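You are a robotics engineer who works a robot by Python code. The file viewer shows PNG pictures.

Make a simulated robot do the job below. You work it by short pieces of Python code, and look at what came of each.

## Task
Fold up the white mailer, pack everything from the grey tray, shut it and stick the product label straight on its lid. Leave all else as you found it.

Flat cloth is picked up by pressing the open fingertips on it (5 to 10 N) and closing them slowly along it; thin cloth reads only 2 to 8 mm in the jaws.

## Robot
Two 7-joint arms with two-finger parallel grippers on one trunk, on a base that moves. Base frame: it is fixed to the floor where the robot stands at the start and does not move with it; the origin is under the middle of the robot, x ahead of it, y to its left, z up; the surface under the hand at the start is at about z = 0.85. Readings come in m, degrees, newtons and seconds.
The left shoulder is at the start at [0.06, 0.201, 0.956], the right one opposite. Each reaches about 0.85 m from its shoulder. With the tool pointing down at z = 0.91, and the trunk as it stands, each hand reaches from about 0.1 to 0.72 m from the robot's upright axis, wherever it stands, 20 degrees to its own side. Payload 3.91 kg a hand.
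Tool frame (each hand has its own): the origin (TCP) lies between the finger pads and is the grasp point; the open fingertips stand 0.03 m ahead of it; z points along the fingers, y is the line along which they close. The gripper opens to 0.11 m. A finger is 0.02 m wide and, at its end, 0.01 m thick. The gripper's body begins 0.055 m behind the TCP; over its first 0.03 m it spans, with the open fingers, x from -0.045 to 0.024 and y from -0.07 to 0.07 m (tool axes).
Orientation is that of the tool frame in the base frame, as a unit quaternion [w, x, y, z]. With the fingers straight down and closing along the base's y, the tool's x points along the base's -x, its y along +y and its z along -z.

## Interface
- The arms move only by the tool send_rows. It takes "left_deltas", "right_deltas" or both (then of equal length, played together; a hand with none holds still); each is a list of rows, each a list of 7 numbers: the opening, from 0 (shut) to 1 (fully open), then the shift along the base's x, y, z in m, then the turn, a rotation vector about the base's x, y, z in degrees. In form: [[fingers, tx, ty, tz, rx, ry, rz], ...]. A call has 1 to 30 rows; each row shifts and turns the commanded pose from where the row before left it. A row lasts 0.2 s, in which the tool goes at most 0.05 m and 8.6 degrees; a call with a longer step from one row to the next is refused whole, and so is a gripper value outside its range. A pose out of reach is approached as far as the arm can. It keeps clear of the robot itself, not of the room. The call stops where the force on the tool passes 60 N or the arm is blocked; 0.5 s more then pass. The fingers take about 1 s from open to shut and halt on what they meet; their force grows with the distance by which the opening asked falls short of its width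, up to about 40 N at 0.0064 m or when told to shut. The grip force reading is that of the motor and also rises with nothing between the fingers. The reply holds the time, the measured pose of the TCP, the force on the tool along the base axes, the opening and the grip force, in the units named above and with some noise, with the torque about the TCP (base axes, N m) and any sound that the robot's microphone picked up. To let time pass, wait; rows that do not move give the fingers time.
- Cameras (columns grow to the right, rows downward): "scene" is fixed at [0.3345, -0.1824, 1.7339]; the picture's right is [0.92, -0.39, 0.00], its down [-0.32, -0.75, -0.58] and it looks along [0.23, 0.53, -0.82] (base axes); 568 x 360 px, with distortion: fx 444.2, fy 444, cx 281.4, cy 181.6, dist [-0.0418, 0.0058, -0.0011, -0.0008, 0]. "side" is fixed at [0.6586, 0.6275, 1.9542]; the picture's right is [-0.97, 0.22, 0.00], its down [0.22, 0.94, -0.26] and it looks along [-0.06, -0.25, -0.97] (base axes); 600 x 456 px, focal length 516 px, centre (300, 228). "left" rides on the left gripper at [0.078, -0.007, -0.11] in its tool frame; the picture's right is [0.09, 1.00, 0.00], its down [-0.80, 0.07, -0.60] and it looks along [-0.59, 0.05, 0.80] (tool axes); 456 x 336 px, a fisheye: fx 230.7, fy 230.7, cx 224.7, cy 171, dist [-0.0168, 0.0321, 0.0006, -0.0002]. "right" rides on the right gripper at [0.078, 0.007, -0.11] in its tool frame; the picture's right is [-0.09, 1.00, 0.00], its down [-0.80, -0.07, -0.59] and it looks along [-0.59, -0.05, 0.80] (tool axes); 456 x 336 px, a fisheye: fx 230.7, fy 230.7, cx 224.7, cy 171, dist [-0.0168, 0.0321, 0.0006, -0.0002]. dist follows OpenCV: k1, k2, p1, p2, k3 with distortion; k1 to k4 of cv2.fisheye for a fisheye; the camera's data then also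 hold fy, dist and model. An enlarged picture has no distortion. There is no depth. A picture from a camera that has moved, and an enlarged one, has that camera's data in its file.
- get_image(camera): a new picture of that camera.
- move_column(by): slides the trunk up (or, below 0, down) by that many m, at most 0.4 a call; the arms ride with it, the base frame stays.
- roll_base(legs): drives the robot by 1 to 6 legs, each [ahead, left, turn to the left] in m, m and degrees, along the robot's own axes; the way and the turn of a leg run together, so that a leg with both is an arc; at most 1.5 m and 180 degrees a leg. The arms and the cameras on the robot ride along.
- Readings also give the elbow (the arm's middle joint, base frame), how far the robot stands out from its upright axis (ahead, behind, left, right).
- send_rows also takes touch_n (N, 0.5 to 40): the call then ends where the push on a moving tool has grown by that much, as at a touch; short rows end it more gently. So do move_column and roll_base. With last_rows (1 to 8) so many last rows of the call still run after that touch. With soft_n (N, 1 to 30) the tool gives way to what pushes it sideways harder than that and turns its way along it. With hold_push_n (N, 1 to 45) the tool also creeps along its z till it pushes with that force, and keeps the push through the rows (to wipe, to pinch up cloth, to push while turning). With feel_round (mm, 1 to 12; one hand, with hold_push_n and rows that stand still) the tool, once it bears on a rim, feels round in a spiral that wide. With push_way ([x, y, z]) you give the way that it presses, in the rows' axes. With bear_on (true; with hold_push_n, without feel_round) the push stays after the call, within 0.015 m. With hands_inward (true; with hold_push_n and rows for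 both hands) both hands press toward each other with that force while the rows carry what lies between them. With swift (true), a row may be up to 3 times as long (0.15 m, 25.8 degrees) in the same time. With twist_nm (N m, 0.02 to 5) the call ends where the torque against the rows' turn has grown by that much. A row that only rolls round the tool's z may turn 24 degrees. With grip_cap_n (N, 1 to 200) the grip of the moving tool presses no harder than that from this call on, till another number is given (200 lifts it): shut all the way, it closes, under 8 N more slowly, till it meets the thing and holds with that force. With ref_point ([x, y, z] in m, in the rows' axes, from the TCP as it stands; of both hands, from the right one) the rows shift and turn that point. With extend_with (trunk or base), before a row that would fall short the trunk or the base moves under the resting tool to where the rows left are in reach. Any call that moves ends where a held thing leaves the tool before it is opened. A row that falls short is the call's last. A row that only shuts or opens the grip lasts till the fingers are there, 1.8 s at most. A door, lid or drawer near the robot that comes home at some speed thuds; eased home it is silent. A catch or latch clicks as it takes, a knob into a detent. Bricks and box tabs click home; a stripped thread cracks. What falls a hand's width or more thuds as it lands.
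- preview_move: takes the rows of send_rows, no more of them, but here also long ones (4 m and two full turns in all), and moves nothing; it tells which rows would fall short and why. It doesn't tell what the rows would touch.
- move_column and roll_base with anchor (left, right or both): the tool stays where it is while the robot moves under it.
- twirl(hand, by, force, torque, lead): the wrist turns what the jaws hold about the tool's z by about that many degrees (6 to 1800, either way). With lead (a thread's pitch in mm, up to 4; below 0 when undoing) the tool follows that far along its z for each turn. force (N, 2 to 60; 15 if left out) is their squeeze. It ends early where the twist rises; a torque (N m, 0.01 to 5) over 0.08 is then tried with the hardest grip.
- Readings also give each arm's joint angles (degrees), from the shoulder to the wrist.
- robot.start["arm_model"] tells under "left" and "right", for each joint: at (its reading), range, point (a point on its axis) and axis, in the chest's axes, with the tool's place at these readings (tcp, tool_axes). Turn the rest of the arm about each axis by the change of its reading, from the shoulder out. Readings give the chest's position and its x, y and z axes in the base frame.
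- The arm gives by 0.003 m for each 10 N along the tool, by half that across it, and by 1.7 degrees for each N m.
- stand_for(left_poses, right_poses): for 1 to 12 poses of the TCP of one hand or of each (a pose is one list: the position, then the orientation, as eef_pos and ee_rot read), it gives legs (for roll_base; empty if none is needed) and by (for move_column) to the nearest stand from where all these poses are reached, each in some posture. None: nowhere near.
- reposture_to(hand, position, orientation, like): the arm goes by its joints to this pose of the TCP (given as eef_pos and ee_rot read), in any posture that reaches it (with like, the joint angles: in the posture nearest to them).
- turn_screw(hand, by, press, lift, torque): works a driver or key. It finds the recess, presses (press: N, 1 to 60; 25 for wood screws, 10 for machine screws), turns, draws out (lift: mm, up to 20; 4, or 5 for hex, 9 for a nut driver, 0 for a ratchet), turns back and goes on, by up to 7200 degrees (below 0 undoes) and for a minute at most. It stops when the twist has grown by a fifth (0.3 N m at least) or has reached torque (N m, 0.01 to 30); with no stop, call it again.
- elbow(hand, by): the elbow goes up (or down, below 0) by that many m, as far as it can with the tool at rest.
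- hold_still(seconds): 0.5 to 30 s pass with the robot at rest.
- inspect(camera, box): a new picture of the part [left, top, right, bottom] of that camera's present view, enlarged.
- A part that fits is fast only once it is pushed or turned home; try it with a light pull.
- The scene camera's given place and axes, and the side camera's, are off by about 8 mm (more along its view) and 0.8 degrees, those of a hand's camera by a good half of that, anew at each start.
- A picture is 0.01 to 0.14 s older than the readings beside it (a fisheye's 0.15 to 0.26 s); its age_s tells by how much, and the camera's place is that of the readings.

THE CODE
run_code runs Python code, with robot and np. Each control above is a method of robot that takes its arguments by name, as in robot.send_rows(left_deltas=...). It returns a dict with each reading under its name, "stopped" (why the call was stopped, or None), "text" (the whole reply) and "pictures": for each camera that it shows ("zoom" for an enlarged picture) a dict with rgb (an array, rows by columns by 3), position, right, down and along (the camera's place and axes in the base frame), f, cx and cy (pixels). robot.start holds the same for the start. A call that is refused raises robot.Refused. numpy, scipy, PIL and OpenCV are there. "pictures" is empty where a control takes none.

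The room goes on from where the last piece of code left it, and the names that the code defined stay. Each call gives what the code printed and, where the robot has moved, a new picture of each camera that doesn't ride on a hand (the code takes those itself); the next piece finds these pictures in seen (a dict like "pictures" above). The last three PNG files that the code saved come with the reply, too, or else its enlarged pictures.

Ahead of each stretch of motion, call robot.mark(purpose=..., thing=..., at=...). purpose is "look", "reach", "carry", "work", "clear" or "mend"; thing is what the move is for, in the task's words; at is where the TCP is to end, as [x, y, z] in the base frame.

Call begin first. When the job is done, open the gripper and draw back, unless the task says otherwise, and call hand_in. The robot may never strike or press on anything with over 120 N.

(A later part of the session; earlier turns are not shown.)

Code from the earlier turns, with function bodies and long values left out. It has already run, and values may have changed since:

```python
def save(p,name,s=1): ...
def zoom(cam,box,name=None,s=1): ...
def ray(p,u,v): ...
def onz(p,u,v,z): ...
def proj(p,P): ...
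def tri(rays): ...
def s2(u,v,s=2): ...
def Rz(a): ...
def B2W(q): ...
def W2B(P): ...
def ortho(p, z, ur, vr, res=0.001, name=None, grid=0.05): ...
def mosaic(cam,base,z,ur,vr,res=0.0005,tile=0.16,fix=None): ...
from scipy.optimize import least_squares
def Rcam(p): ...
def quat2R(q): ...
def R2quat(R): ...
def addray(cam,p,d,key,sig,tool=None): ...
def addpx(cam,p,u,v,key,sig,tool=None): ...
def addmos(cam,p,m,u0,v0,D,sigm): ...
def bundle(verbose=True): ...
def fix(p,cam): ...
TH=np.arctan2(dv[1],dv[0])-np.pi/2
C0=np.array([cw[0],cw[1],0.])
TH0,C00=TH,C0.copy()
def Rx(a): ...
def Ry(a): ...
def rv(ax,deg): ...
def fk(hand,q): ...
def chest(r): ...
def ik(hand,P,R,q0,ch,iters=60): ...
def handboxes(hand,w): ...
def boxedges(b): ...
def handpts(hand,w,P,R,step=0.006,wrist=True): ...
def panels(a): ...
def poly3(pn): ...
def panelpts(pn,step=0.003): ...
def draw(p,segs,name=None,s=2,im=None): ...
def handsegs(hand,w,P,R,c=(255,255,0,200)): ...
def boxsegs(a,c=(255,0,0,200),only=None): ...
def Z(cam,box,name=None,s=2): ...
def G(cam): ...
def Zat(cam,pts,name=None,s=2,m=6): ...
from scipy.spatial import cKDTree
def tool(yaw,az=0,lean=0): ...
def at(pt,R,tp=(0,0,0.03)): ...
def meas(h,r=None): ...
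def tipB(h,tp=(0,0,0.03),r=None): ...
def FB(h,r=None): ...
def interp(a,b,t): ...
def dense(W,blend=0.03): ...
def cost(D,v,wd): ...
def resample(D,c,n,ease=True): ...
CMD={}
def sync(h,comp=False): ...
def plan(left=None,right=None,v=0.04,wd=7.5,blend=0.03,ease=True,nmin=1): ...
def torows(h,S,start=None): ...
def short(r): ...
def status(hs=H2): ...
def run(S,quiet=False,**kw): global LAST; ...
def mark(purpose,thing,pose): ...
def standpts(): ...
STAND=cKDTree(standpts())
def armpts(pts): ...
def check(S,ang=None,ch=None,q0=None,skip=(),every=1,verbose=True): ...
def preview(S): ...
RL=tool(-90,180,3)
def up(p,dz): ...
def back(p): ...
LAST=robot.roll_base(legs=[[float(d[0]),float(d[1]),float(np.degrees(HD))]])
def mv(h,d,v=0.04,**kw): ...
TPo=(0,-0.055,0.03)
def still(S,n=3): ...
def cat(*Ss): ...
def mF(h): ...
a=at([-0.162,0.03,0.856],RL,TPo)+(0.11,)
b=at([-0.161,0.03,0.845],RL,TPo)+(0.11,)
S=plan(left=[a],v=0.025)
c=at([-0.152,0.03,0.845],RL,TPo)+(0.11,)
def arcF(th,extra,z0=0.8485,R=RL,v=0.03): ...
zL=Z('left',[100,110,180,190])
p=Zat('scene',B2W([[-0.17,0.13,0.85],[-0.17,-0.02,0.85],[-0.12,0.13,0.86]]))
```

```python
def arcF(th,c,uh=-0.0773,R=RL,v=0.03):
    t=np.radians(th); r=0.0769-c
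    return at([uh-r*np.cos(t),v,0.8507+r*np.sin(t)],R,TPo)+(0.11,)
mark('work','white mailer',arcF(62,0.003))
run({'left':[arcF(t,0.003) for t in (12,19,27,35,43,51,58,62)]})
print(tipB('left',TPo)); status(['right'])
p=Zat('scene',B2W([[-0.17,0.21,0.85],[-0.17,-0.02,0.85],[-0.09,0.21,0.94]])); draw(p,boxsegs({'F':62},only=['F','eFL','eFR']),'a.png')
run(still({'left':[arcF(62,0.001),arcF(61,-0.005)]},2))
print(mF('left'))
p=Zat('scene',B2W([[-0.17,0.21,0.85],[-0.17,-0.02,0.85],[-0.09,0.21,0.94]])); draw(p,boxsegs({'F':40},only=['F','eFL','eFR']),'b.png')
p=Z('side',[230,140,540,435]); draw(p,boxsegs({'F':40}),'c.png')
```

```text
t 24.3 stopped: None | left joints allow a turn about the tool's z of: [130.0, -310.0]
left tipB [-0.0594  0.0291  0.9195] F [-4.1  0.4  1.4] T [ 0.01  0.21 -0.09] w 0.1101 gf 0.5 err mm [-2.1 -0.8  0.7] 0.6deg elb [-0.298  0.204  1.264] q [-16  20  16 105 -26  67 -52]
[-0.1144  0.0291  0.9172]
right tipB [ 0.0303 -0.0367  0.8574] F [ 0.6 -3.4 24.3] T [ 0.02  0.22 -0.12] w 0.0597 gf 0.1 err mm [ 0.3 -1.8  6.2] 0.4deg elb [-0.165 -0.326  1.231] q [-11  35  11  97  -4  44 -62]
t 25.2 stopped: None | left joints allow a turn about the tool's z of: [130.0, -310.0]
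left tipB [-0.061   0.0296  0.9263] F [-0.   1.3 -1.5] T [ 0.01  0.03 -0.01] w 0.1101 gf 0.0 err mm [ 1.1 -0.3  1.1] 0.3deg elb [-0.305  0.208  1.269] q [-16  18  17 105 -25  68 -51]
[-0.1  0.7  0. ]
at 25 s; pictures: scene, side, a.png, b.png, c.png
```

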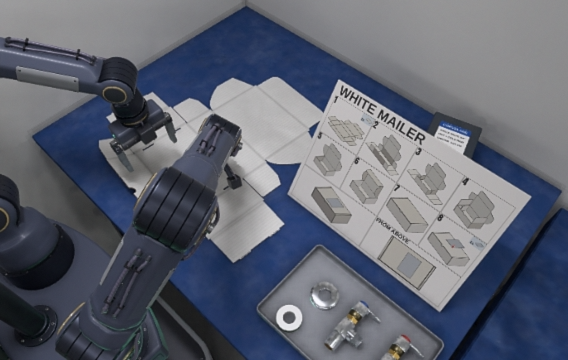

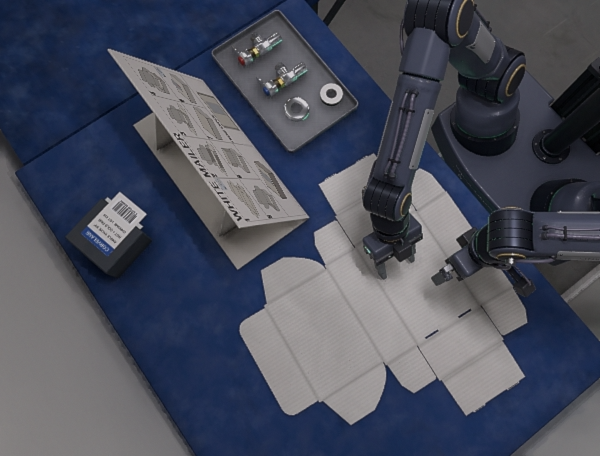

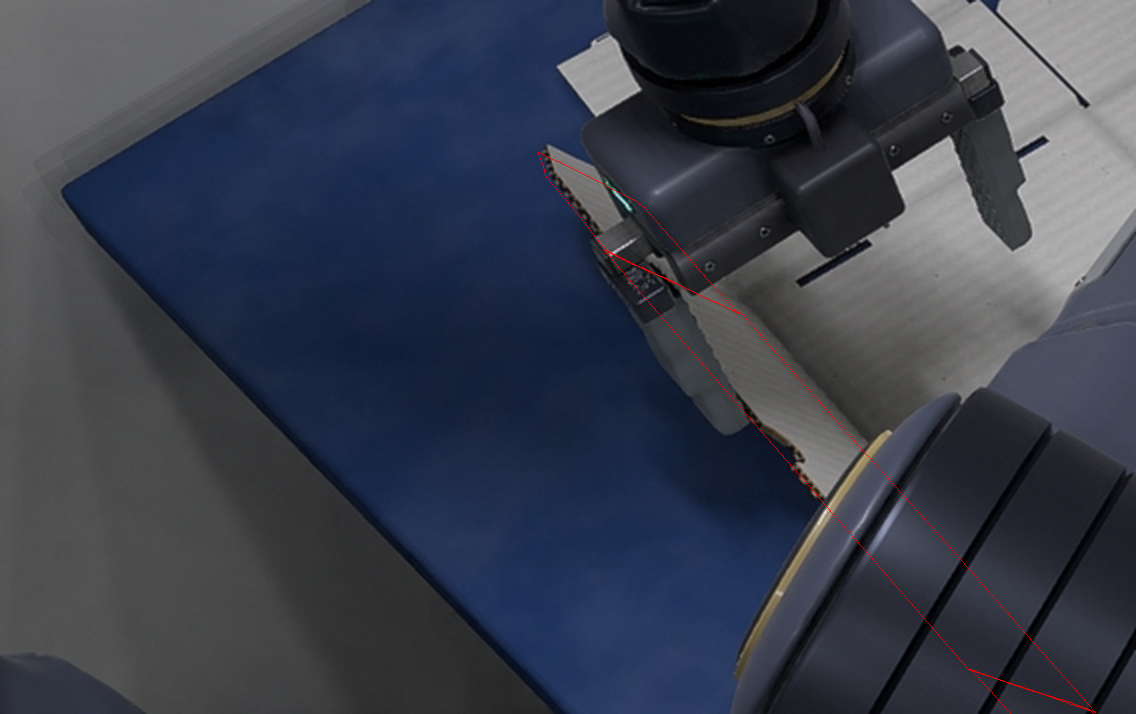

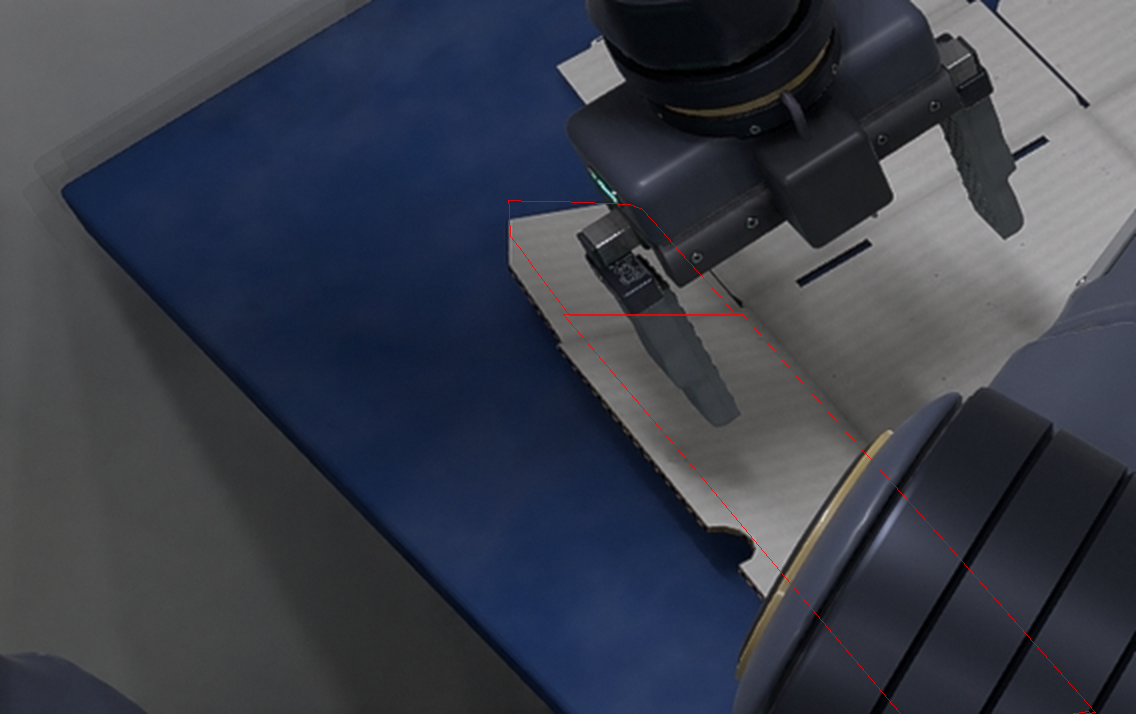

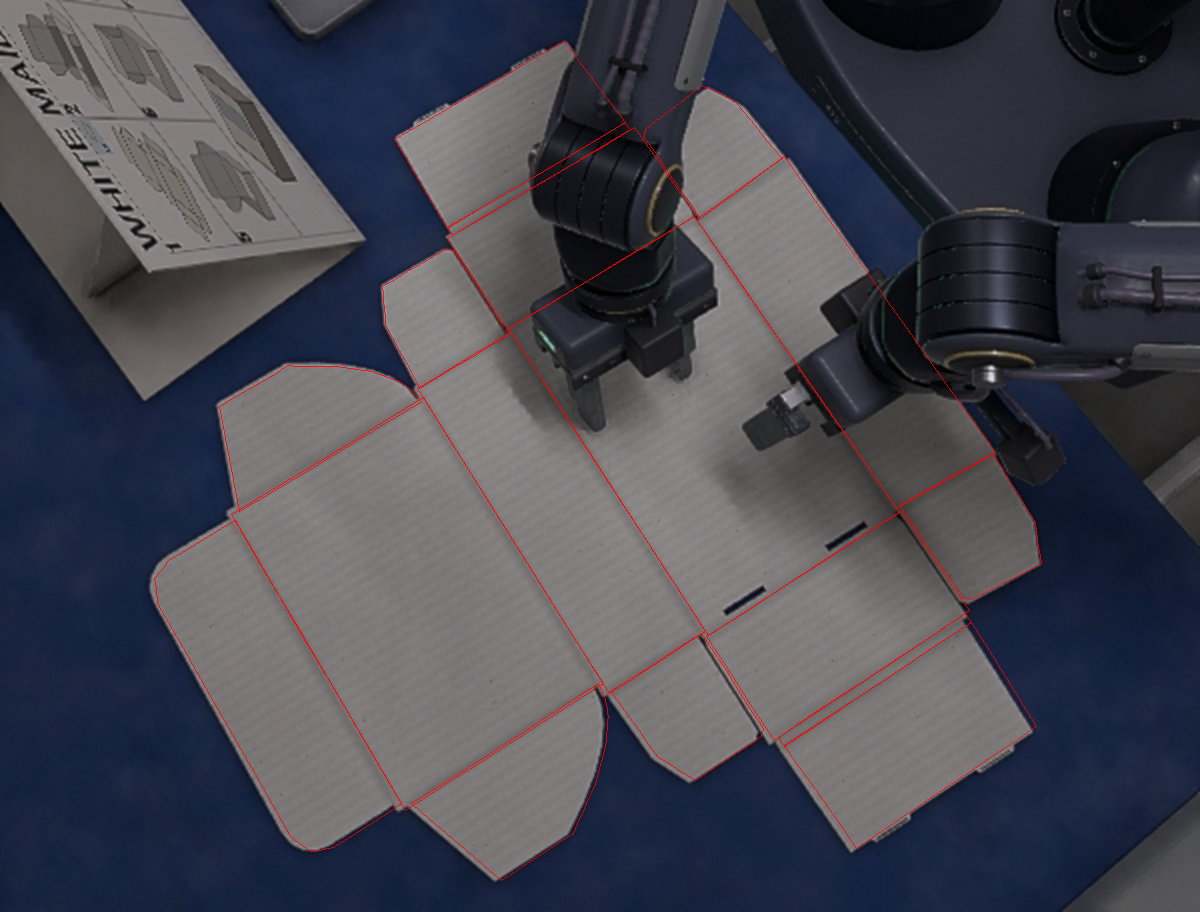

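```python
TH_,C0_=TH,C0
ZT=[0.8528,0.0004]
PT=bundle()
cw=np.mean([PT[k] for k in ['b_sLB','b_sLF','b_sRB','b_sRF']],0); dv=(PT['b_inL_b']+PT['b_inL_f']-PT['b_inR_b']-PT['b_inR_f'])
print(W2B(cw),np.degrees(np.arctan2(dv[1],dv[0])-np.pi/2),np.linalg.norm(dv)/4)
ZB=0.8514; ZTAB=0.8500; TB=0.0028
lib3=r'''
def refix(p,cam): return fix(p['raw'],cam)
def mpt(a,name,xy,side=1):
    o,R,pl=panels(a)[name]; q=o+R@np.array([xy[0],xy[1],side*TB/2])
    return Rz(np.radians(a.get('rot',0)))@q+np.array([a.get('du',0),a.get('dv',0),a.get('dz',0)])
def fit(obs,free,a0,s=2,verbose=True):
    def f(x):
        a=dict(a0); a.update({k:(v/1000 if k in('du','dv','dz') else v) for k,v in zip(free,x)})
        r=[]
        for o in obs:
            p,u,v,name,xy=o[:5]; side=o[5] if len(o)>5 else 1
            O,d=ray(p,*s2(u,v,p.get('s',s))); P=B2W(mpt(a,name,xy,side))-O; r+=list((P-(P@d)*d)*1000)
        return np.array(r),a
    x0=[a0.get(k,0)*(1000 if k in('du','dv','dz') else 1) for k in free]
    sol=least_squares(lambda x:f(x)[0],x0); r,a=f(sol.x)
    if verbose: print({k:round(float(v),2) for k,v in zip(free,sol.x)},'res mm',np.round(np.linalg.norm(r.reshape(-1,3),axis=1),1))
    return a
def adopt(a):
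    """make the fitted place of the box the box frame"""
    global TH,C0,STAND,WALL
    C0=B2W([a.get('du',0),a.get('dv',0),0]); TH=TH+np.radians(a.get('rot',0))
    STAND=cKDTree(W2B((Rz(TH0)@standpts().T).T+C00))
    for k in('du','dv','rot'): a.pop(k,None)
    print('box frame',C0,np.degrees(TH))
    return a
def boxsegs(a,c=(255,0,0,200),only=None,side=1):
    S=[]
    for k,pn in panels(a).items():
        if only and k not in only: continue
        q=poly3(pn)+pn[1][:,2]*side*TB/2
        q=B2W(q@Rz(np.radians(a.get('rot',0))).T+np.array([a.get('du',0),a.get('dv',0),a.get('dz',0)])); S+=[(q[i],q[(i+1)%len(q)],c) for i in range(len(q))]
    return S
'''
exec(lib3)
ps=refix(p,'side')
pc=Zat('scene',B2W([[-0.17,0.21,0.85],[-0.17,-0.02,0.85],[-0.09,0.21,0.94]]))
A=fit([(ps,852,852,'iL',(0.0764,-0.0733)),(ps,1034,732,'iL',(0.0764,0.0733)),(ps,396,137,'iR',(0.0764,0.0733)),(ps,565,42,'iR',(0.0764,-0.0733)),(ps,744,601,'base',(0.0418,0.1168)),(ps,846,536,'base',(-0.0418,0.1168)),(ps,218,405,'dR',(0.07,0.1245)),(ps,496,881,'dL',(0.07,-0.1245)),
 (pc,509,220,'eFL',(0.0755,0.06)),(pc,509,262,'eFL',(0.051,0.0725)),(pc,707,526,'F',(0.078,-0.0105))],['du','dv','rot','F'],{'F':30})
draw(ps,boxsegs(A),'a.png'); draw(pc,boxsegs(A),'b.png')
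```

```text
chi2 53.45308822505158 183 zt 0.8527144183892925 0.0003903137764922527
scene [-4.0838  8.6709 -9.053 ] [-0.4528  0.4171  0.4562]
side [-2.9937  0.2862 11.0902] [-0.4095  0.0883  0.29  ]
left [ 2.1495 -1.1865  3.5491] [ 0.2477  0.2099 -0.2465]
right [ 1.4383 -5.535   7.677 ] [-0.0316  0.5398 -0.1466]
sd of first point [0.0014 0.0016 0.0005]
[-0.0007 -0.0004  0.8528] 18.086910904245602 0.28347039150970965
{'du': 1.25, 'dv': 0.01, 'rot': -0.52, 'F': 27.1} res mm [0.6 0.1 0.9 1.  1.  0.8 1.6 1.  0.8 1.  0.5]
at 25 s; pictures: a.png, b.png
```

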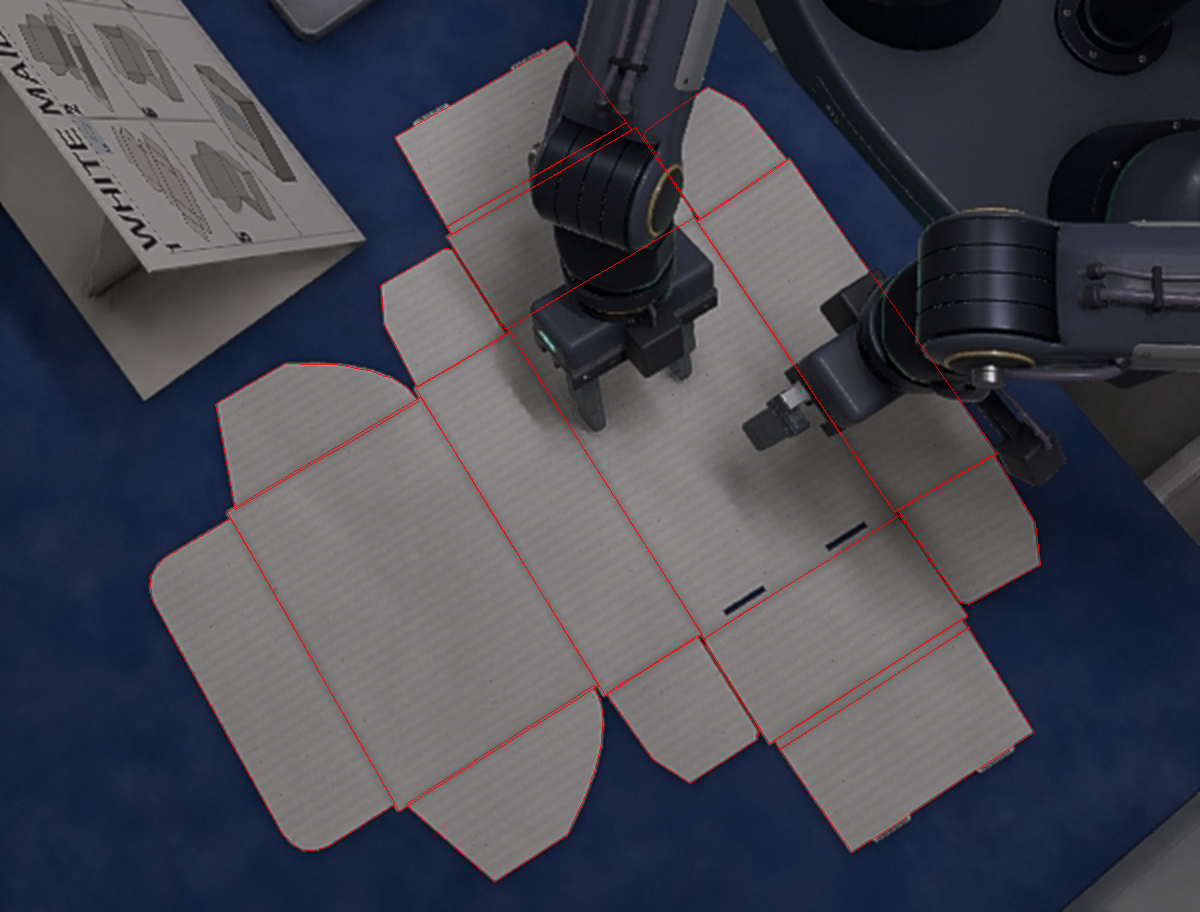

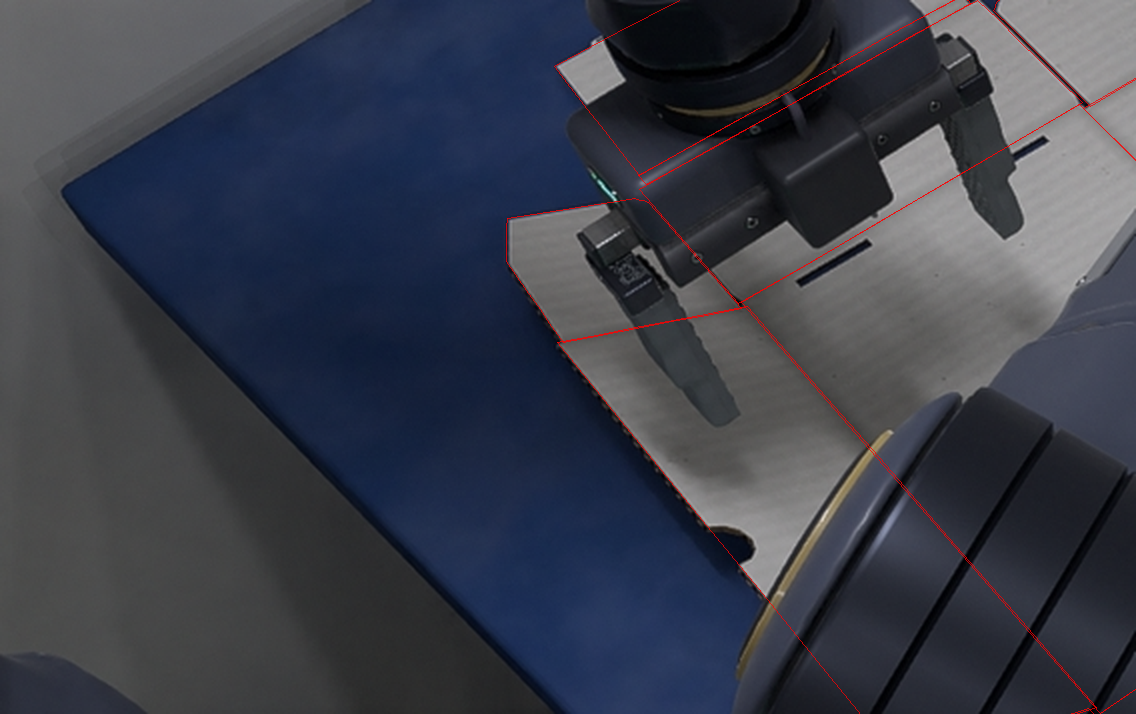

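```python
A=adopt(A)
def pushtip(th,al,R,ov):
    """2D (outward, up) place of the pad's tip edge, from the hinge, that holds a panel of length R at th"""
    t=np.radians(th); a=np.radians(al); n=TB/2*np.array([np.sin(t),-np.cos(t)]); e=np.array([np.cos(t),np.sin(t)])
    if th+al<90: return R*e+n+ov*np.array([-np.sin(a),-np.cos(a)])
    return (R-ov)*e+n
def pF(th,ov,gap=0):
    x,z=pushtip(th,3,0.078,ov); return at([-0.079-x-gap,0.03,ZB+z],RL,TPo)+(0.11,)
W=[at([-0.150,0.03,0.908],RL,TPo)+(0.11,),pF(27,0.004,0.008),pF(27,0.015,0.004),pF(29,0.015)]
S=plan(left=W,v=0.02,blend=0.006,ease=False)
S['left']+=[pF(t,o) for t,o in [(36,0.014),(45,0.012),(56,0.011),(68,0.011),(80,0.012),(92,0.014),(104,0.016),(115,0.016),(123,0.016)]]
n0=len(S['left'])-9
ths=[27]*n0+[36,45,56,68,80,92,104,115,123]
check(S,ang=lambda i:{'F':ths[i]})
check({'right':[meas('right')+(0.06,)]},ang={'F':126},skip=('base',))
mark('work','white mailer',S['left'][-1])
run(still(S,3)); print(mF('left')); status(['right'])
pc=Zat('scene',B2W([[-0.12,0.21,0.85],[-0.12,-0.02,0.85],[0.0,0.21,0.94]])); draw(pc,boxsegs({'F':123},only=['F','eFL','eFR'],side=-1),'a.png')
run(still({'left':[pF(t,0.016) for t in (116,104,92,80,72)]},2)); print(mF('left'))
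pc=Zat('scene',B2W([[-0.12,0.21,0.85],[-0.12,-0.02,0.85],[0.0,0.21,0.94]])); draw(pc,boxsegs({'F':88},only=['F','eFL','eFR'],side=-1),'b.png')
ps=Z('side',[330,140,540,400]); draw(ps,boxsegs({'F':88}),'c.png')
```

```text
box frame [0.3773 0.5098 0.    ] 17.585639074576513
13 rows {'left -ikerr': (-0.0001, 12), 'left jmargin': (35.7761, (2, 4)), 'left wall': (0.1036, 1), 'left stand': (0.2589, 12), 'left table': (0.0225, 3), 'hand-hand': (0.0426, 12), 'arm-arm': (0.0764, 12), 'left F': (0.001, 4)}
{'left': array([-15,  30,  15,  93, -28,  68, -56])}
1 rows {'right -ikerr': (-0.0, 0), 'right jmargin': (54.7699, (0, 4)), 'right wall': (0.4286, 0), 'right stand': (0.1277, 0), 'right table': (0.003, 0), 'right B': (0.0099, 0), 'hand-hand': (0.0615, 0), 'arm-arm': (0.1069, 0)}
{'right': array([-11,  35,  11,  97,  -4,  44, -62])}
t 28.5 stopped: None | left joints allow a turn about the tool's z of: [130.0, -300.0]
left tipB [0.0094 0.0293 0.9098] F [-3.   0.4  2.9] T [ 0.03  0.21 -0.05] w 0.1101 gf 0.0 err mm [ 1.1 -0.6  2.8] 0.5deg elb [-0.245  0.195  1.246] q [-15  30  15  92 -28  69 -56]
[-2.78  0.37  2.15]
right tipB [ 0.0294 -0.0364  0.8574] F [ 0.1 -3.5 26.2] T [ 0.02  0.2  -0.12] w 0.0597 gf 0.0 err mm [ 0.4 -1.7  6.2] 0.4deg elb [-0.163 -0.324  1.229] q [-11  35  11  97  -4  44 -62]
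t 30.0 stopped: None | left joints allow a turn about the tool's z of: [150.0, -300.0]
left tipB [-0.0503  0.0291  0.9135] F [-1.4  0.5 -0.7] T [0.01 0.01 0.  ] w 0.1101 gf 0.1 err mm [-1.7 -0.9  1.5] 0.2deg elb [-0.293  0.203  1.263] q [-16  21  16 104 -26  66 -52]
[-0.47 -0.04  0.29]
at 30 s; pictures: scene, side, a.png, b.png, c.png
```

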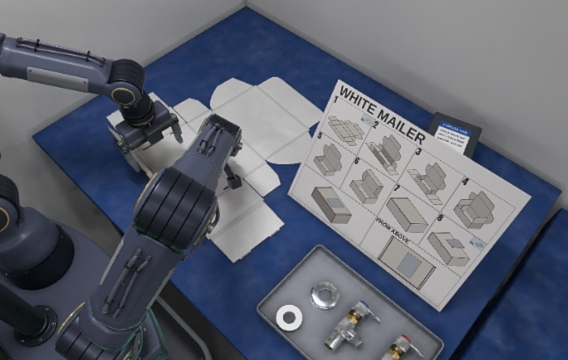

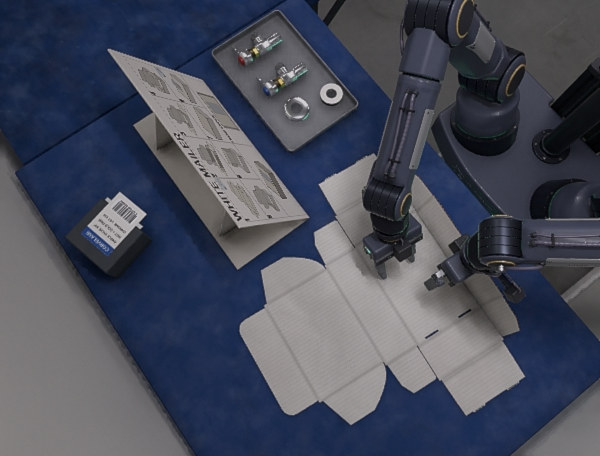

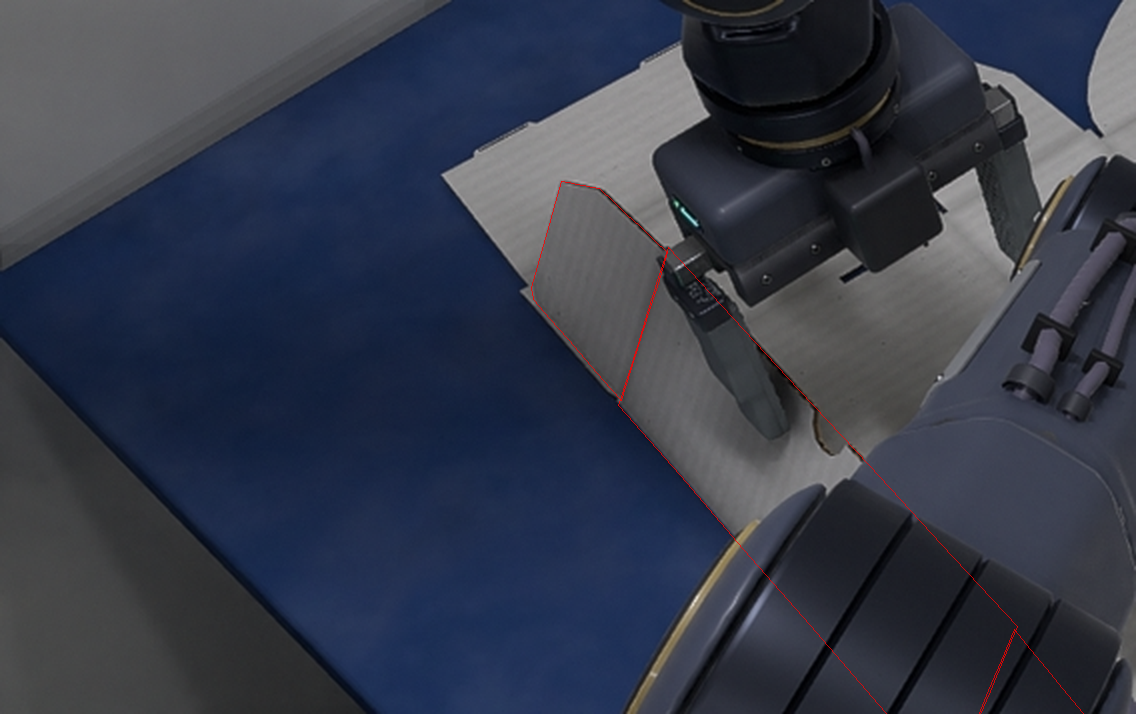

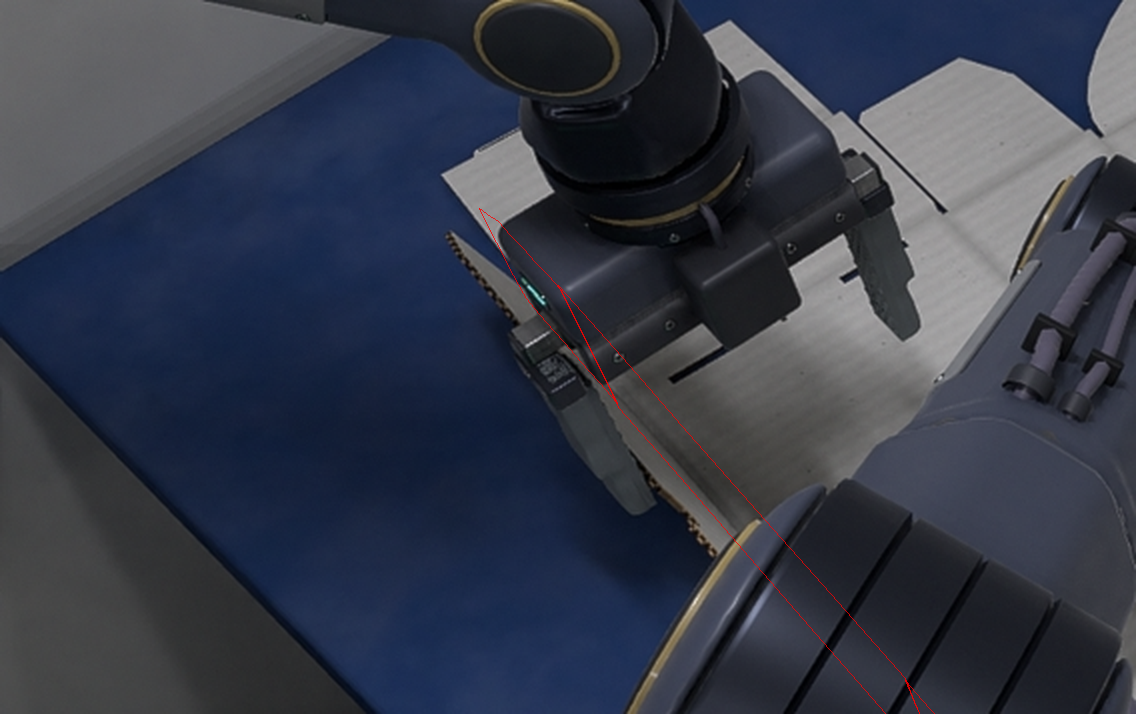

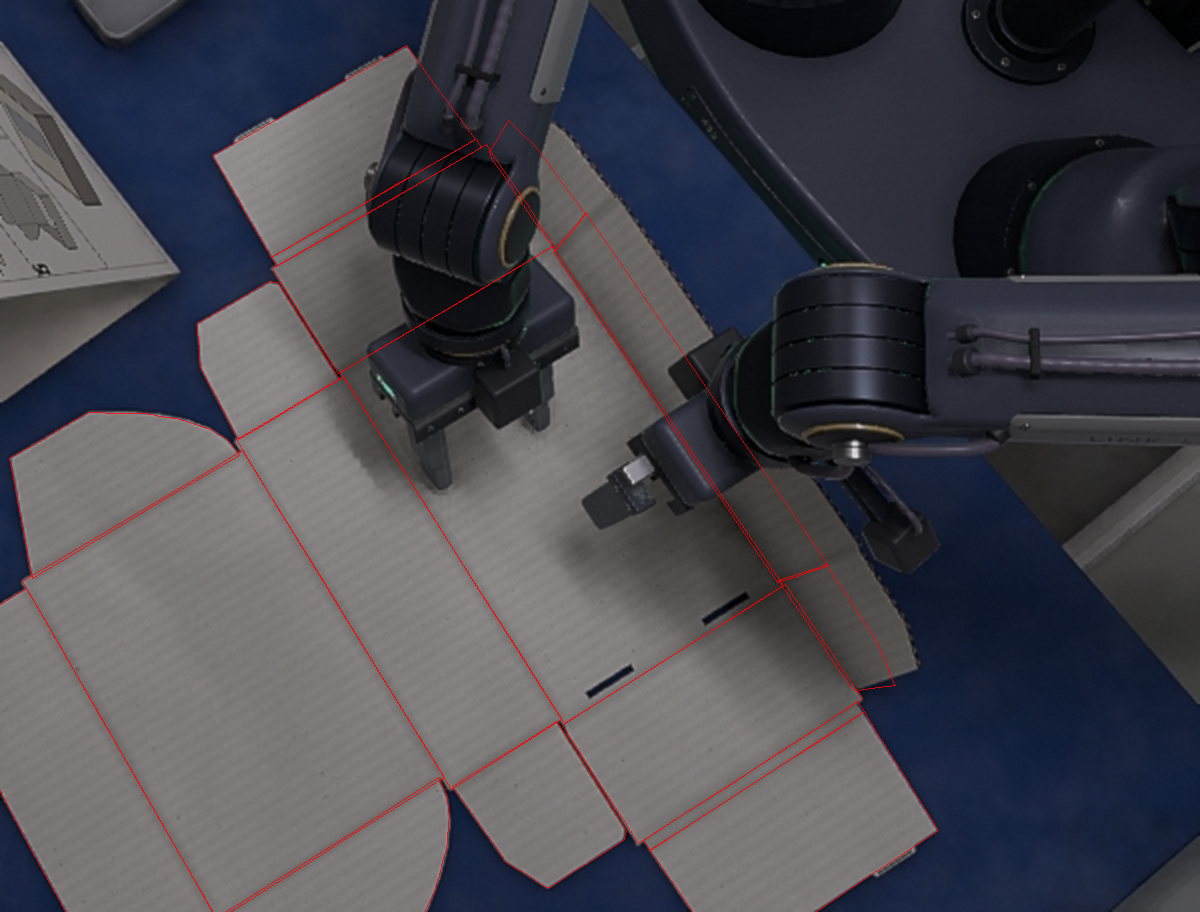

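```python
ths=[84,98,112,124,134,140,143]
S={'left':[pF(t,0.016) for t in ths]}
check(S,ang=lambda i:{'F':ths[i]})
check({'right':[meas('right')+(0.06,)]},ang={'F':141},skip=('base',))
mark('work','white mailer',S['left'][-1])
run(still(S,4)); print(mF('left')); status(['right'])
pc=Zat('scene',B2W([[-0.12,0.21,0.85],[-0.12,-0.02,0.85],[0.0,0.21,0.94]])); draw(pc,boxsegs({'F':141},only=['F','eFL','eFR'],side=-1),'a.png')
run({'left':[pF(t,0.016) for t in (136,124,110,96,84,76)]})
pc=Zat('scene',B2W([[-0.12,0.21,0.85],[-0.12,-0.02,0.85],[0.0,0.21,0.94]])); draw(pc,boxsegs({'F':83},only=['F','eFL','eFR'],side=-1),'b.png')
ps=Z('side',[330,140,540,400]); draw(ps,boxsegs({'F':83}),'c.png')
```

```text
7 rows {'left -ikerr': (-0.0002, 4), 'left jmargin': (46.9665, (2, 6)), 'left wall': (0.1168, 0), 'left stand': (0.2532, 6), 'left table': (0.0393, 6), 'left F': (0.0016, 0), 'hand-hand': (0.0361, 6), 'arm-arm': (0.0687, 6)}
{'left': array([-14,  33,  14,  91, -29,  67, -57])}
1 rows {'right -ikerr': (-0.0, 0), 'right jmargin': (54.7838, (0, 4)), 'right wall': (0.4285, 0), 'right stand': (0.1277, 0), 'right table': (0.003, 0), 'right F': (0.0018, 0), 'right B': (0.0099, 0), 'hand-hand': (0.0541, 0), 'arm-arm': (0.0953, 0)}
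{'right': array([-11,  35,  11,  97,  -4,  44, -62])}
t 32.3 stopped: None | left joints allow a turn about the tool's z of: [130.0, -300.0]
left tipB [0.024  0.029  0.8975] F [-2.   0.1  6.6] T [ 0.01  0.45 -0.04] w 0.1101 gf 0.1 err mm [-0.1 -0.9  4.8] 0.8deg elb [-0.232  0.188  1.237] q [-14  33  14  90 -28  68 -57]
[-3.32  0.42  7.18]
right tipB [ 0.0294 -0.0364  0.8574] F [ 0.6 -2.9 25.4] T [ 0.02  0.23 -0.12] w 0.0597 gf 0.0 err mm [ 0.4 -1.7  6.2] 0.4deg elb [-0.162 -0.33   1.228] q [-11  35  11  97  -4  44 -62]
t 33.9 stopped: None | left joints allow a turn about the tool's z of: [150.0, -300.0]
left tipB [-0.0419  0.03    0.9142] F [ 0.5 -0.5  0.2] T [-0.03 -0.01  0.  ] w 0.1101 gf 0.1 err mm [1.5 0.1 0.6] 0.4deg elb [-0.292  0.203  1.261] q [-16  22  16 103 -27  66 -53]
at 34 s; pictures: scene, side, a.png, b.png, c.png
```

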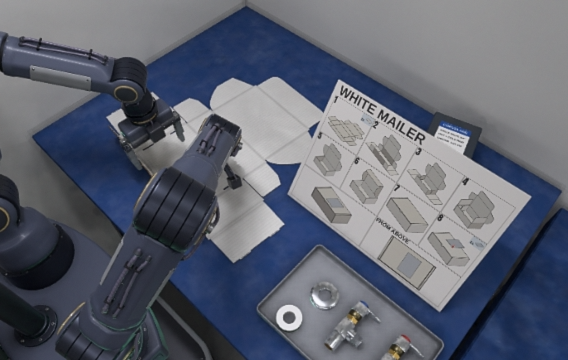

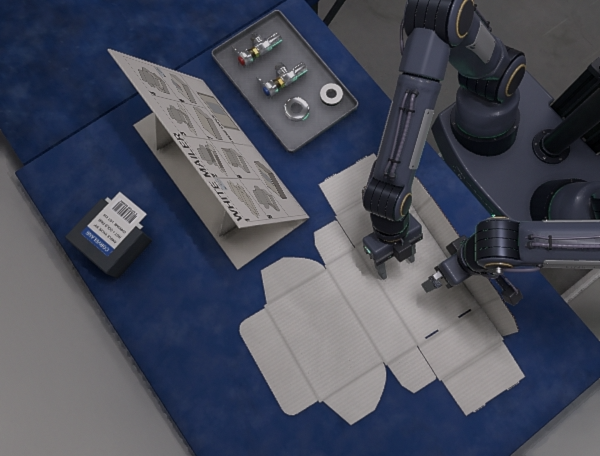

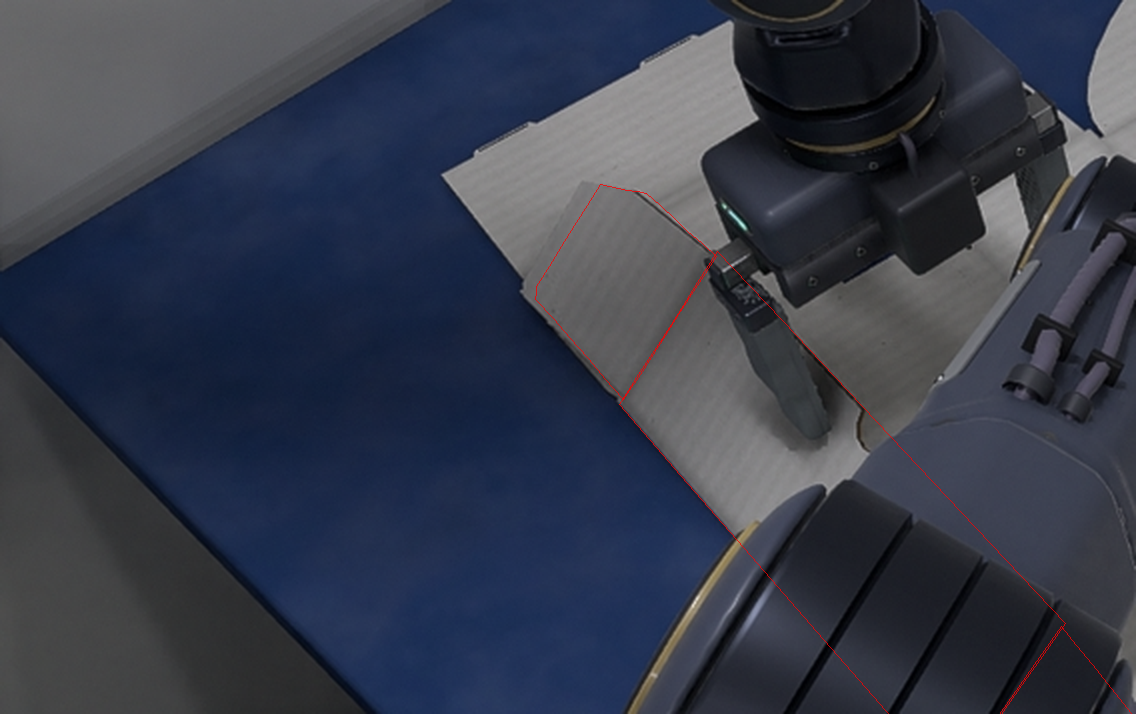

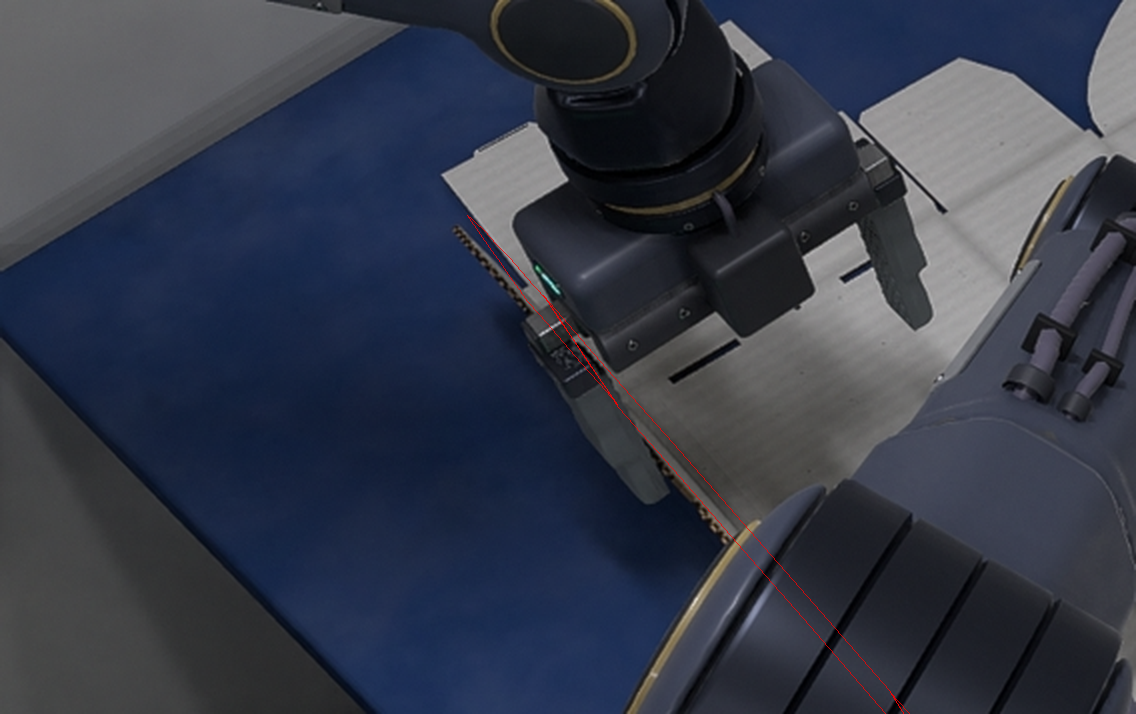

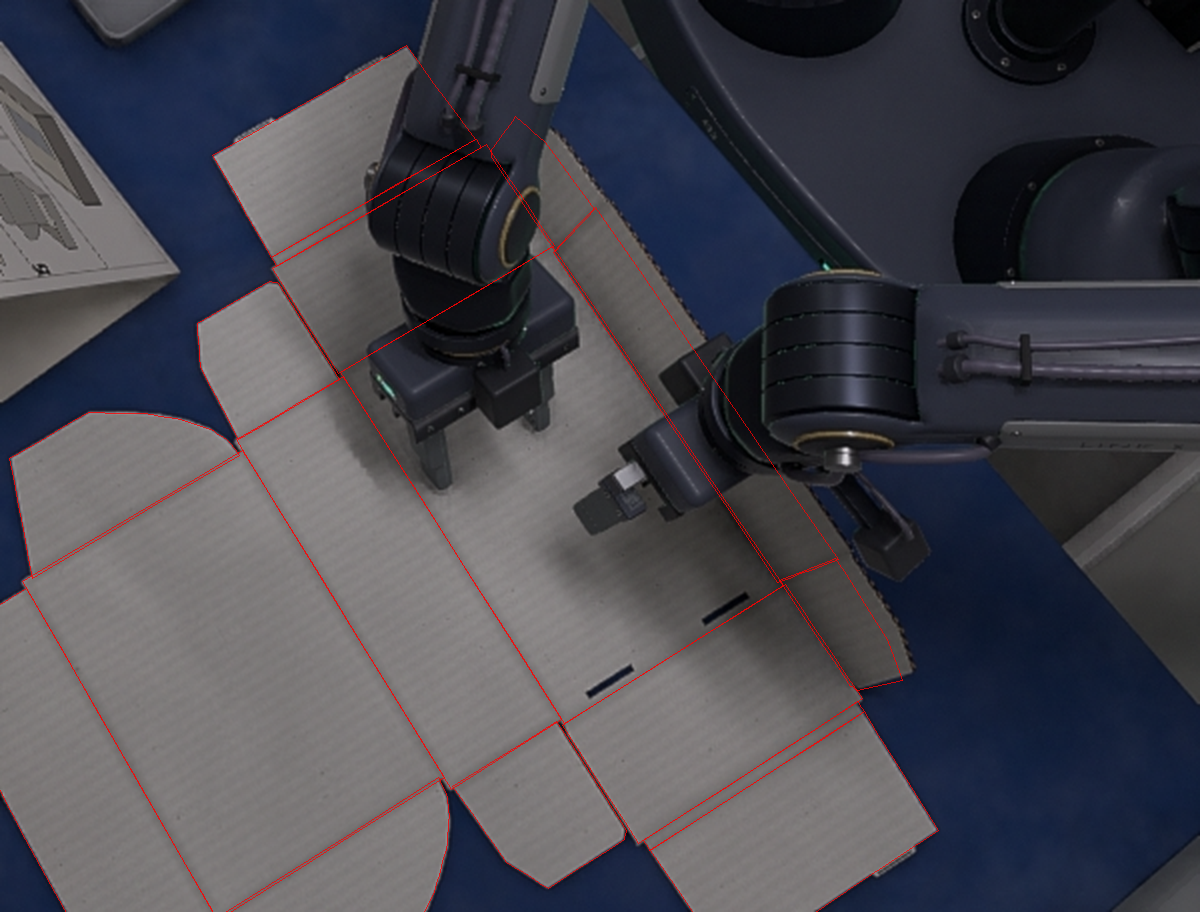

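```python
zL=Z('left',[70,90,200,220]); draw(zL,boxsegs({'F':77},only=['F','eFL'],side=-1),'a.png',2.4)
A=fit([(ps,913,670,'eFL',(0.0755,0.06),-1),(pc,454,229,'eFL',(0.0755,0.06),-1)],['F'],{'F':77})
r=robot.hold_still(seconds=0.5) if False else None
pL=G('left'); draw(pL,boxsegs({'F':77},only=['F','eFL','base']),'b.png',2.4)
```

```text
{'F': 76.08} res mm [1.4 1.1]
at 34 s; pictures: a.png, b.png
```

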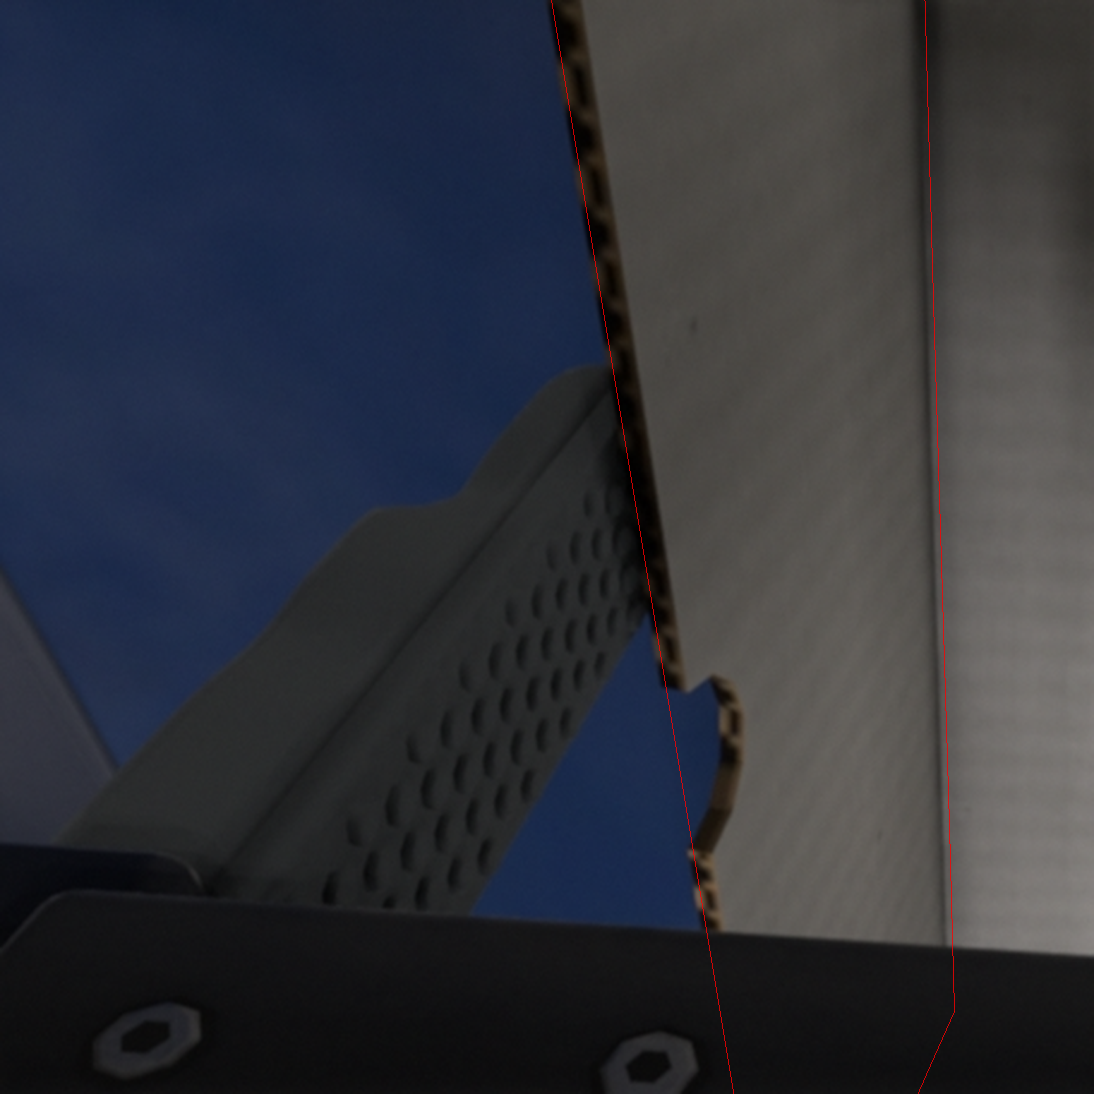

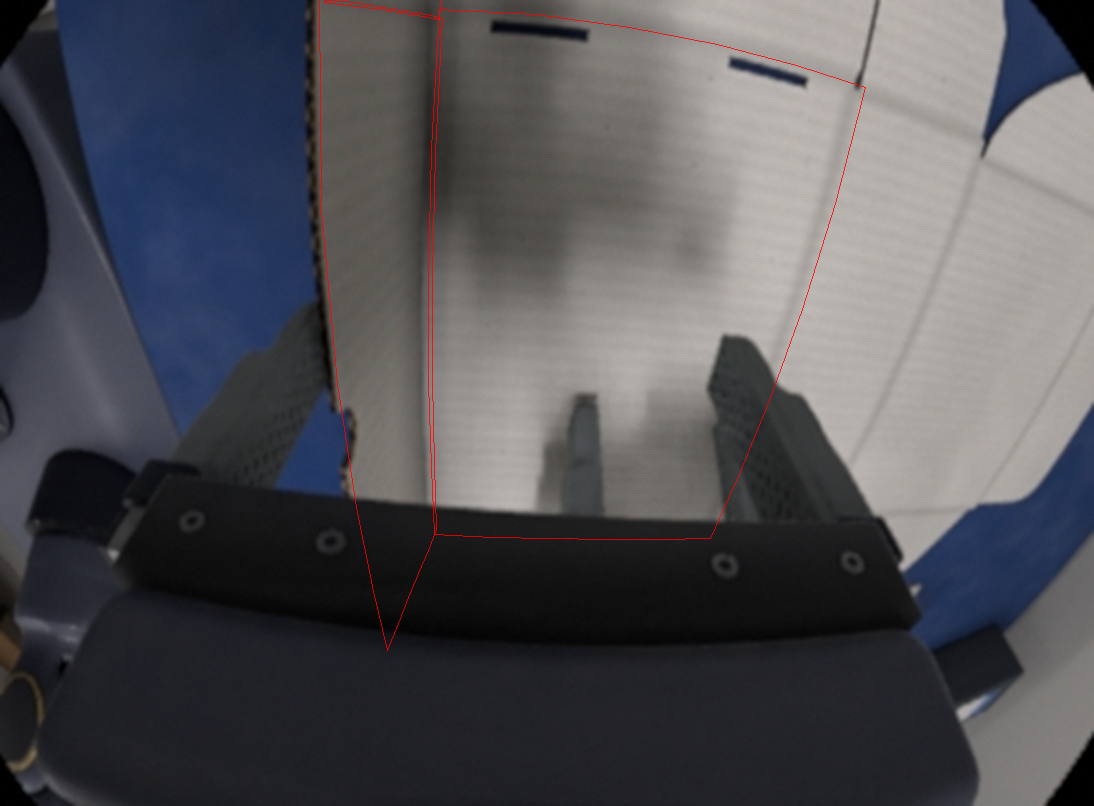

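```python
A={'F':76}
def tipway(h,d,R=None,w=None):
    P,R0,w0=CMD[h]; return (P+Rz(TH)@np.array(d,float),R0 if R is None else R,w0 if w is None else w)
RLh=tool(-90,90,10)
holdL=at([0.0,0.045,0.8528],RLh,(0.01,0,0.03))+(0.10,)
wE=0.10; TPe=(0,-wE/2,0.03); RE=tool(0,-90,3.5)
eR=lambda v,z: at([0.111,v,z],RE,TPe)+(wE,)
WL=[tipway('left',[-0.008,0,0.012]),tipway('left',[-0.006,0,0.032]),up(at([0.0,0.045,0.8528],RLh,(0.01,0,0.03)),0.09)+(0.10,),up(holdL,0.004)]
WR=[tipway('right',[0,-0.003,0.03]),eR(-0.2,0.885),eR(-0.2,0.857)]
S=plan(left=WL,right=WR,v=0.03,blend=0.015)
check(S,ang=A); preview(S)
```

```text
15 rows {'left -ikerr': (-0.0002, 1), 'left jmargin': (43.7277, (6, 6)), 'left wall': (0.1048, 8), 'left stand': (0.263, 14), 'left table': (0.0068, 14), 'left F': (0.0051, 0), 'right -ikerr': (-0.0001, 0), 'right jmargin': (48.6437, (13, 6)), 'right wall': (0.4285, 0), 'right stand': (0.0211, 14), 'right table': (0.0064, 14), 'right base': (0.0101, 0), 'hand-hand': (0.0529, 0), 'arm-arm': (0.0935, 0), 'left base': (0.0055, 14), 'right B': (0.0117, 14), 'right eBR': (0.0075, 14)}
{'left': array([ -6,  31,  15,  98, -20,  58, -65]), 'right': array([-26,  42, -20,  78,  -4,  64,  18])}
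preview: every row is in reach
at 34 s; pictures: scene, side
```

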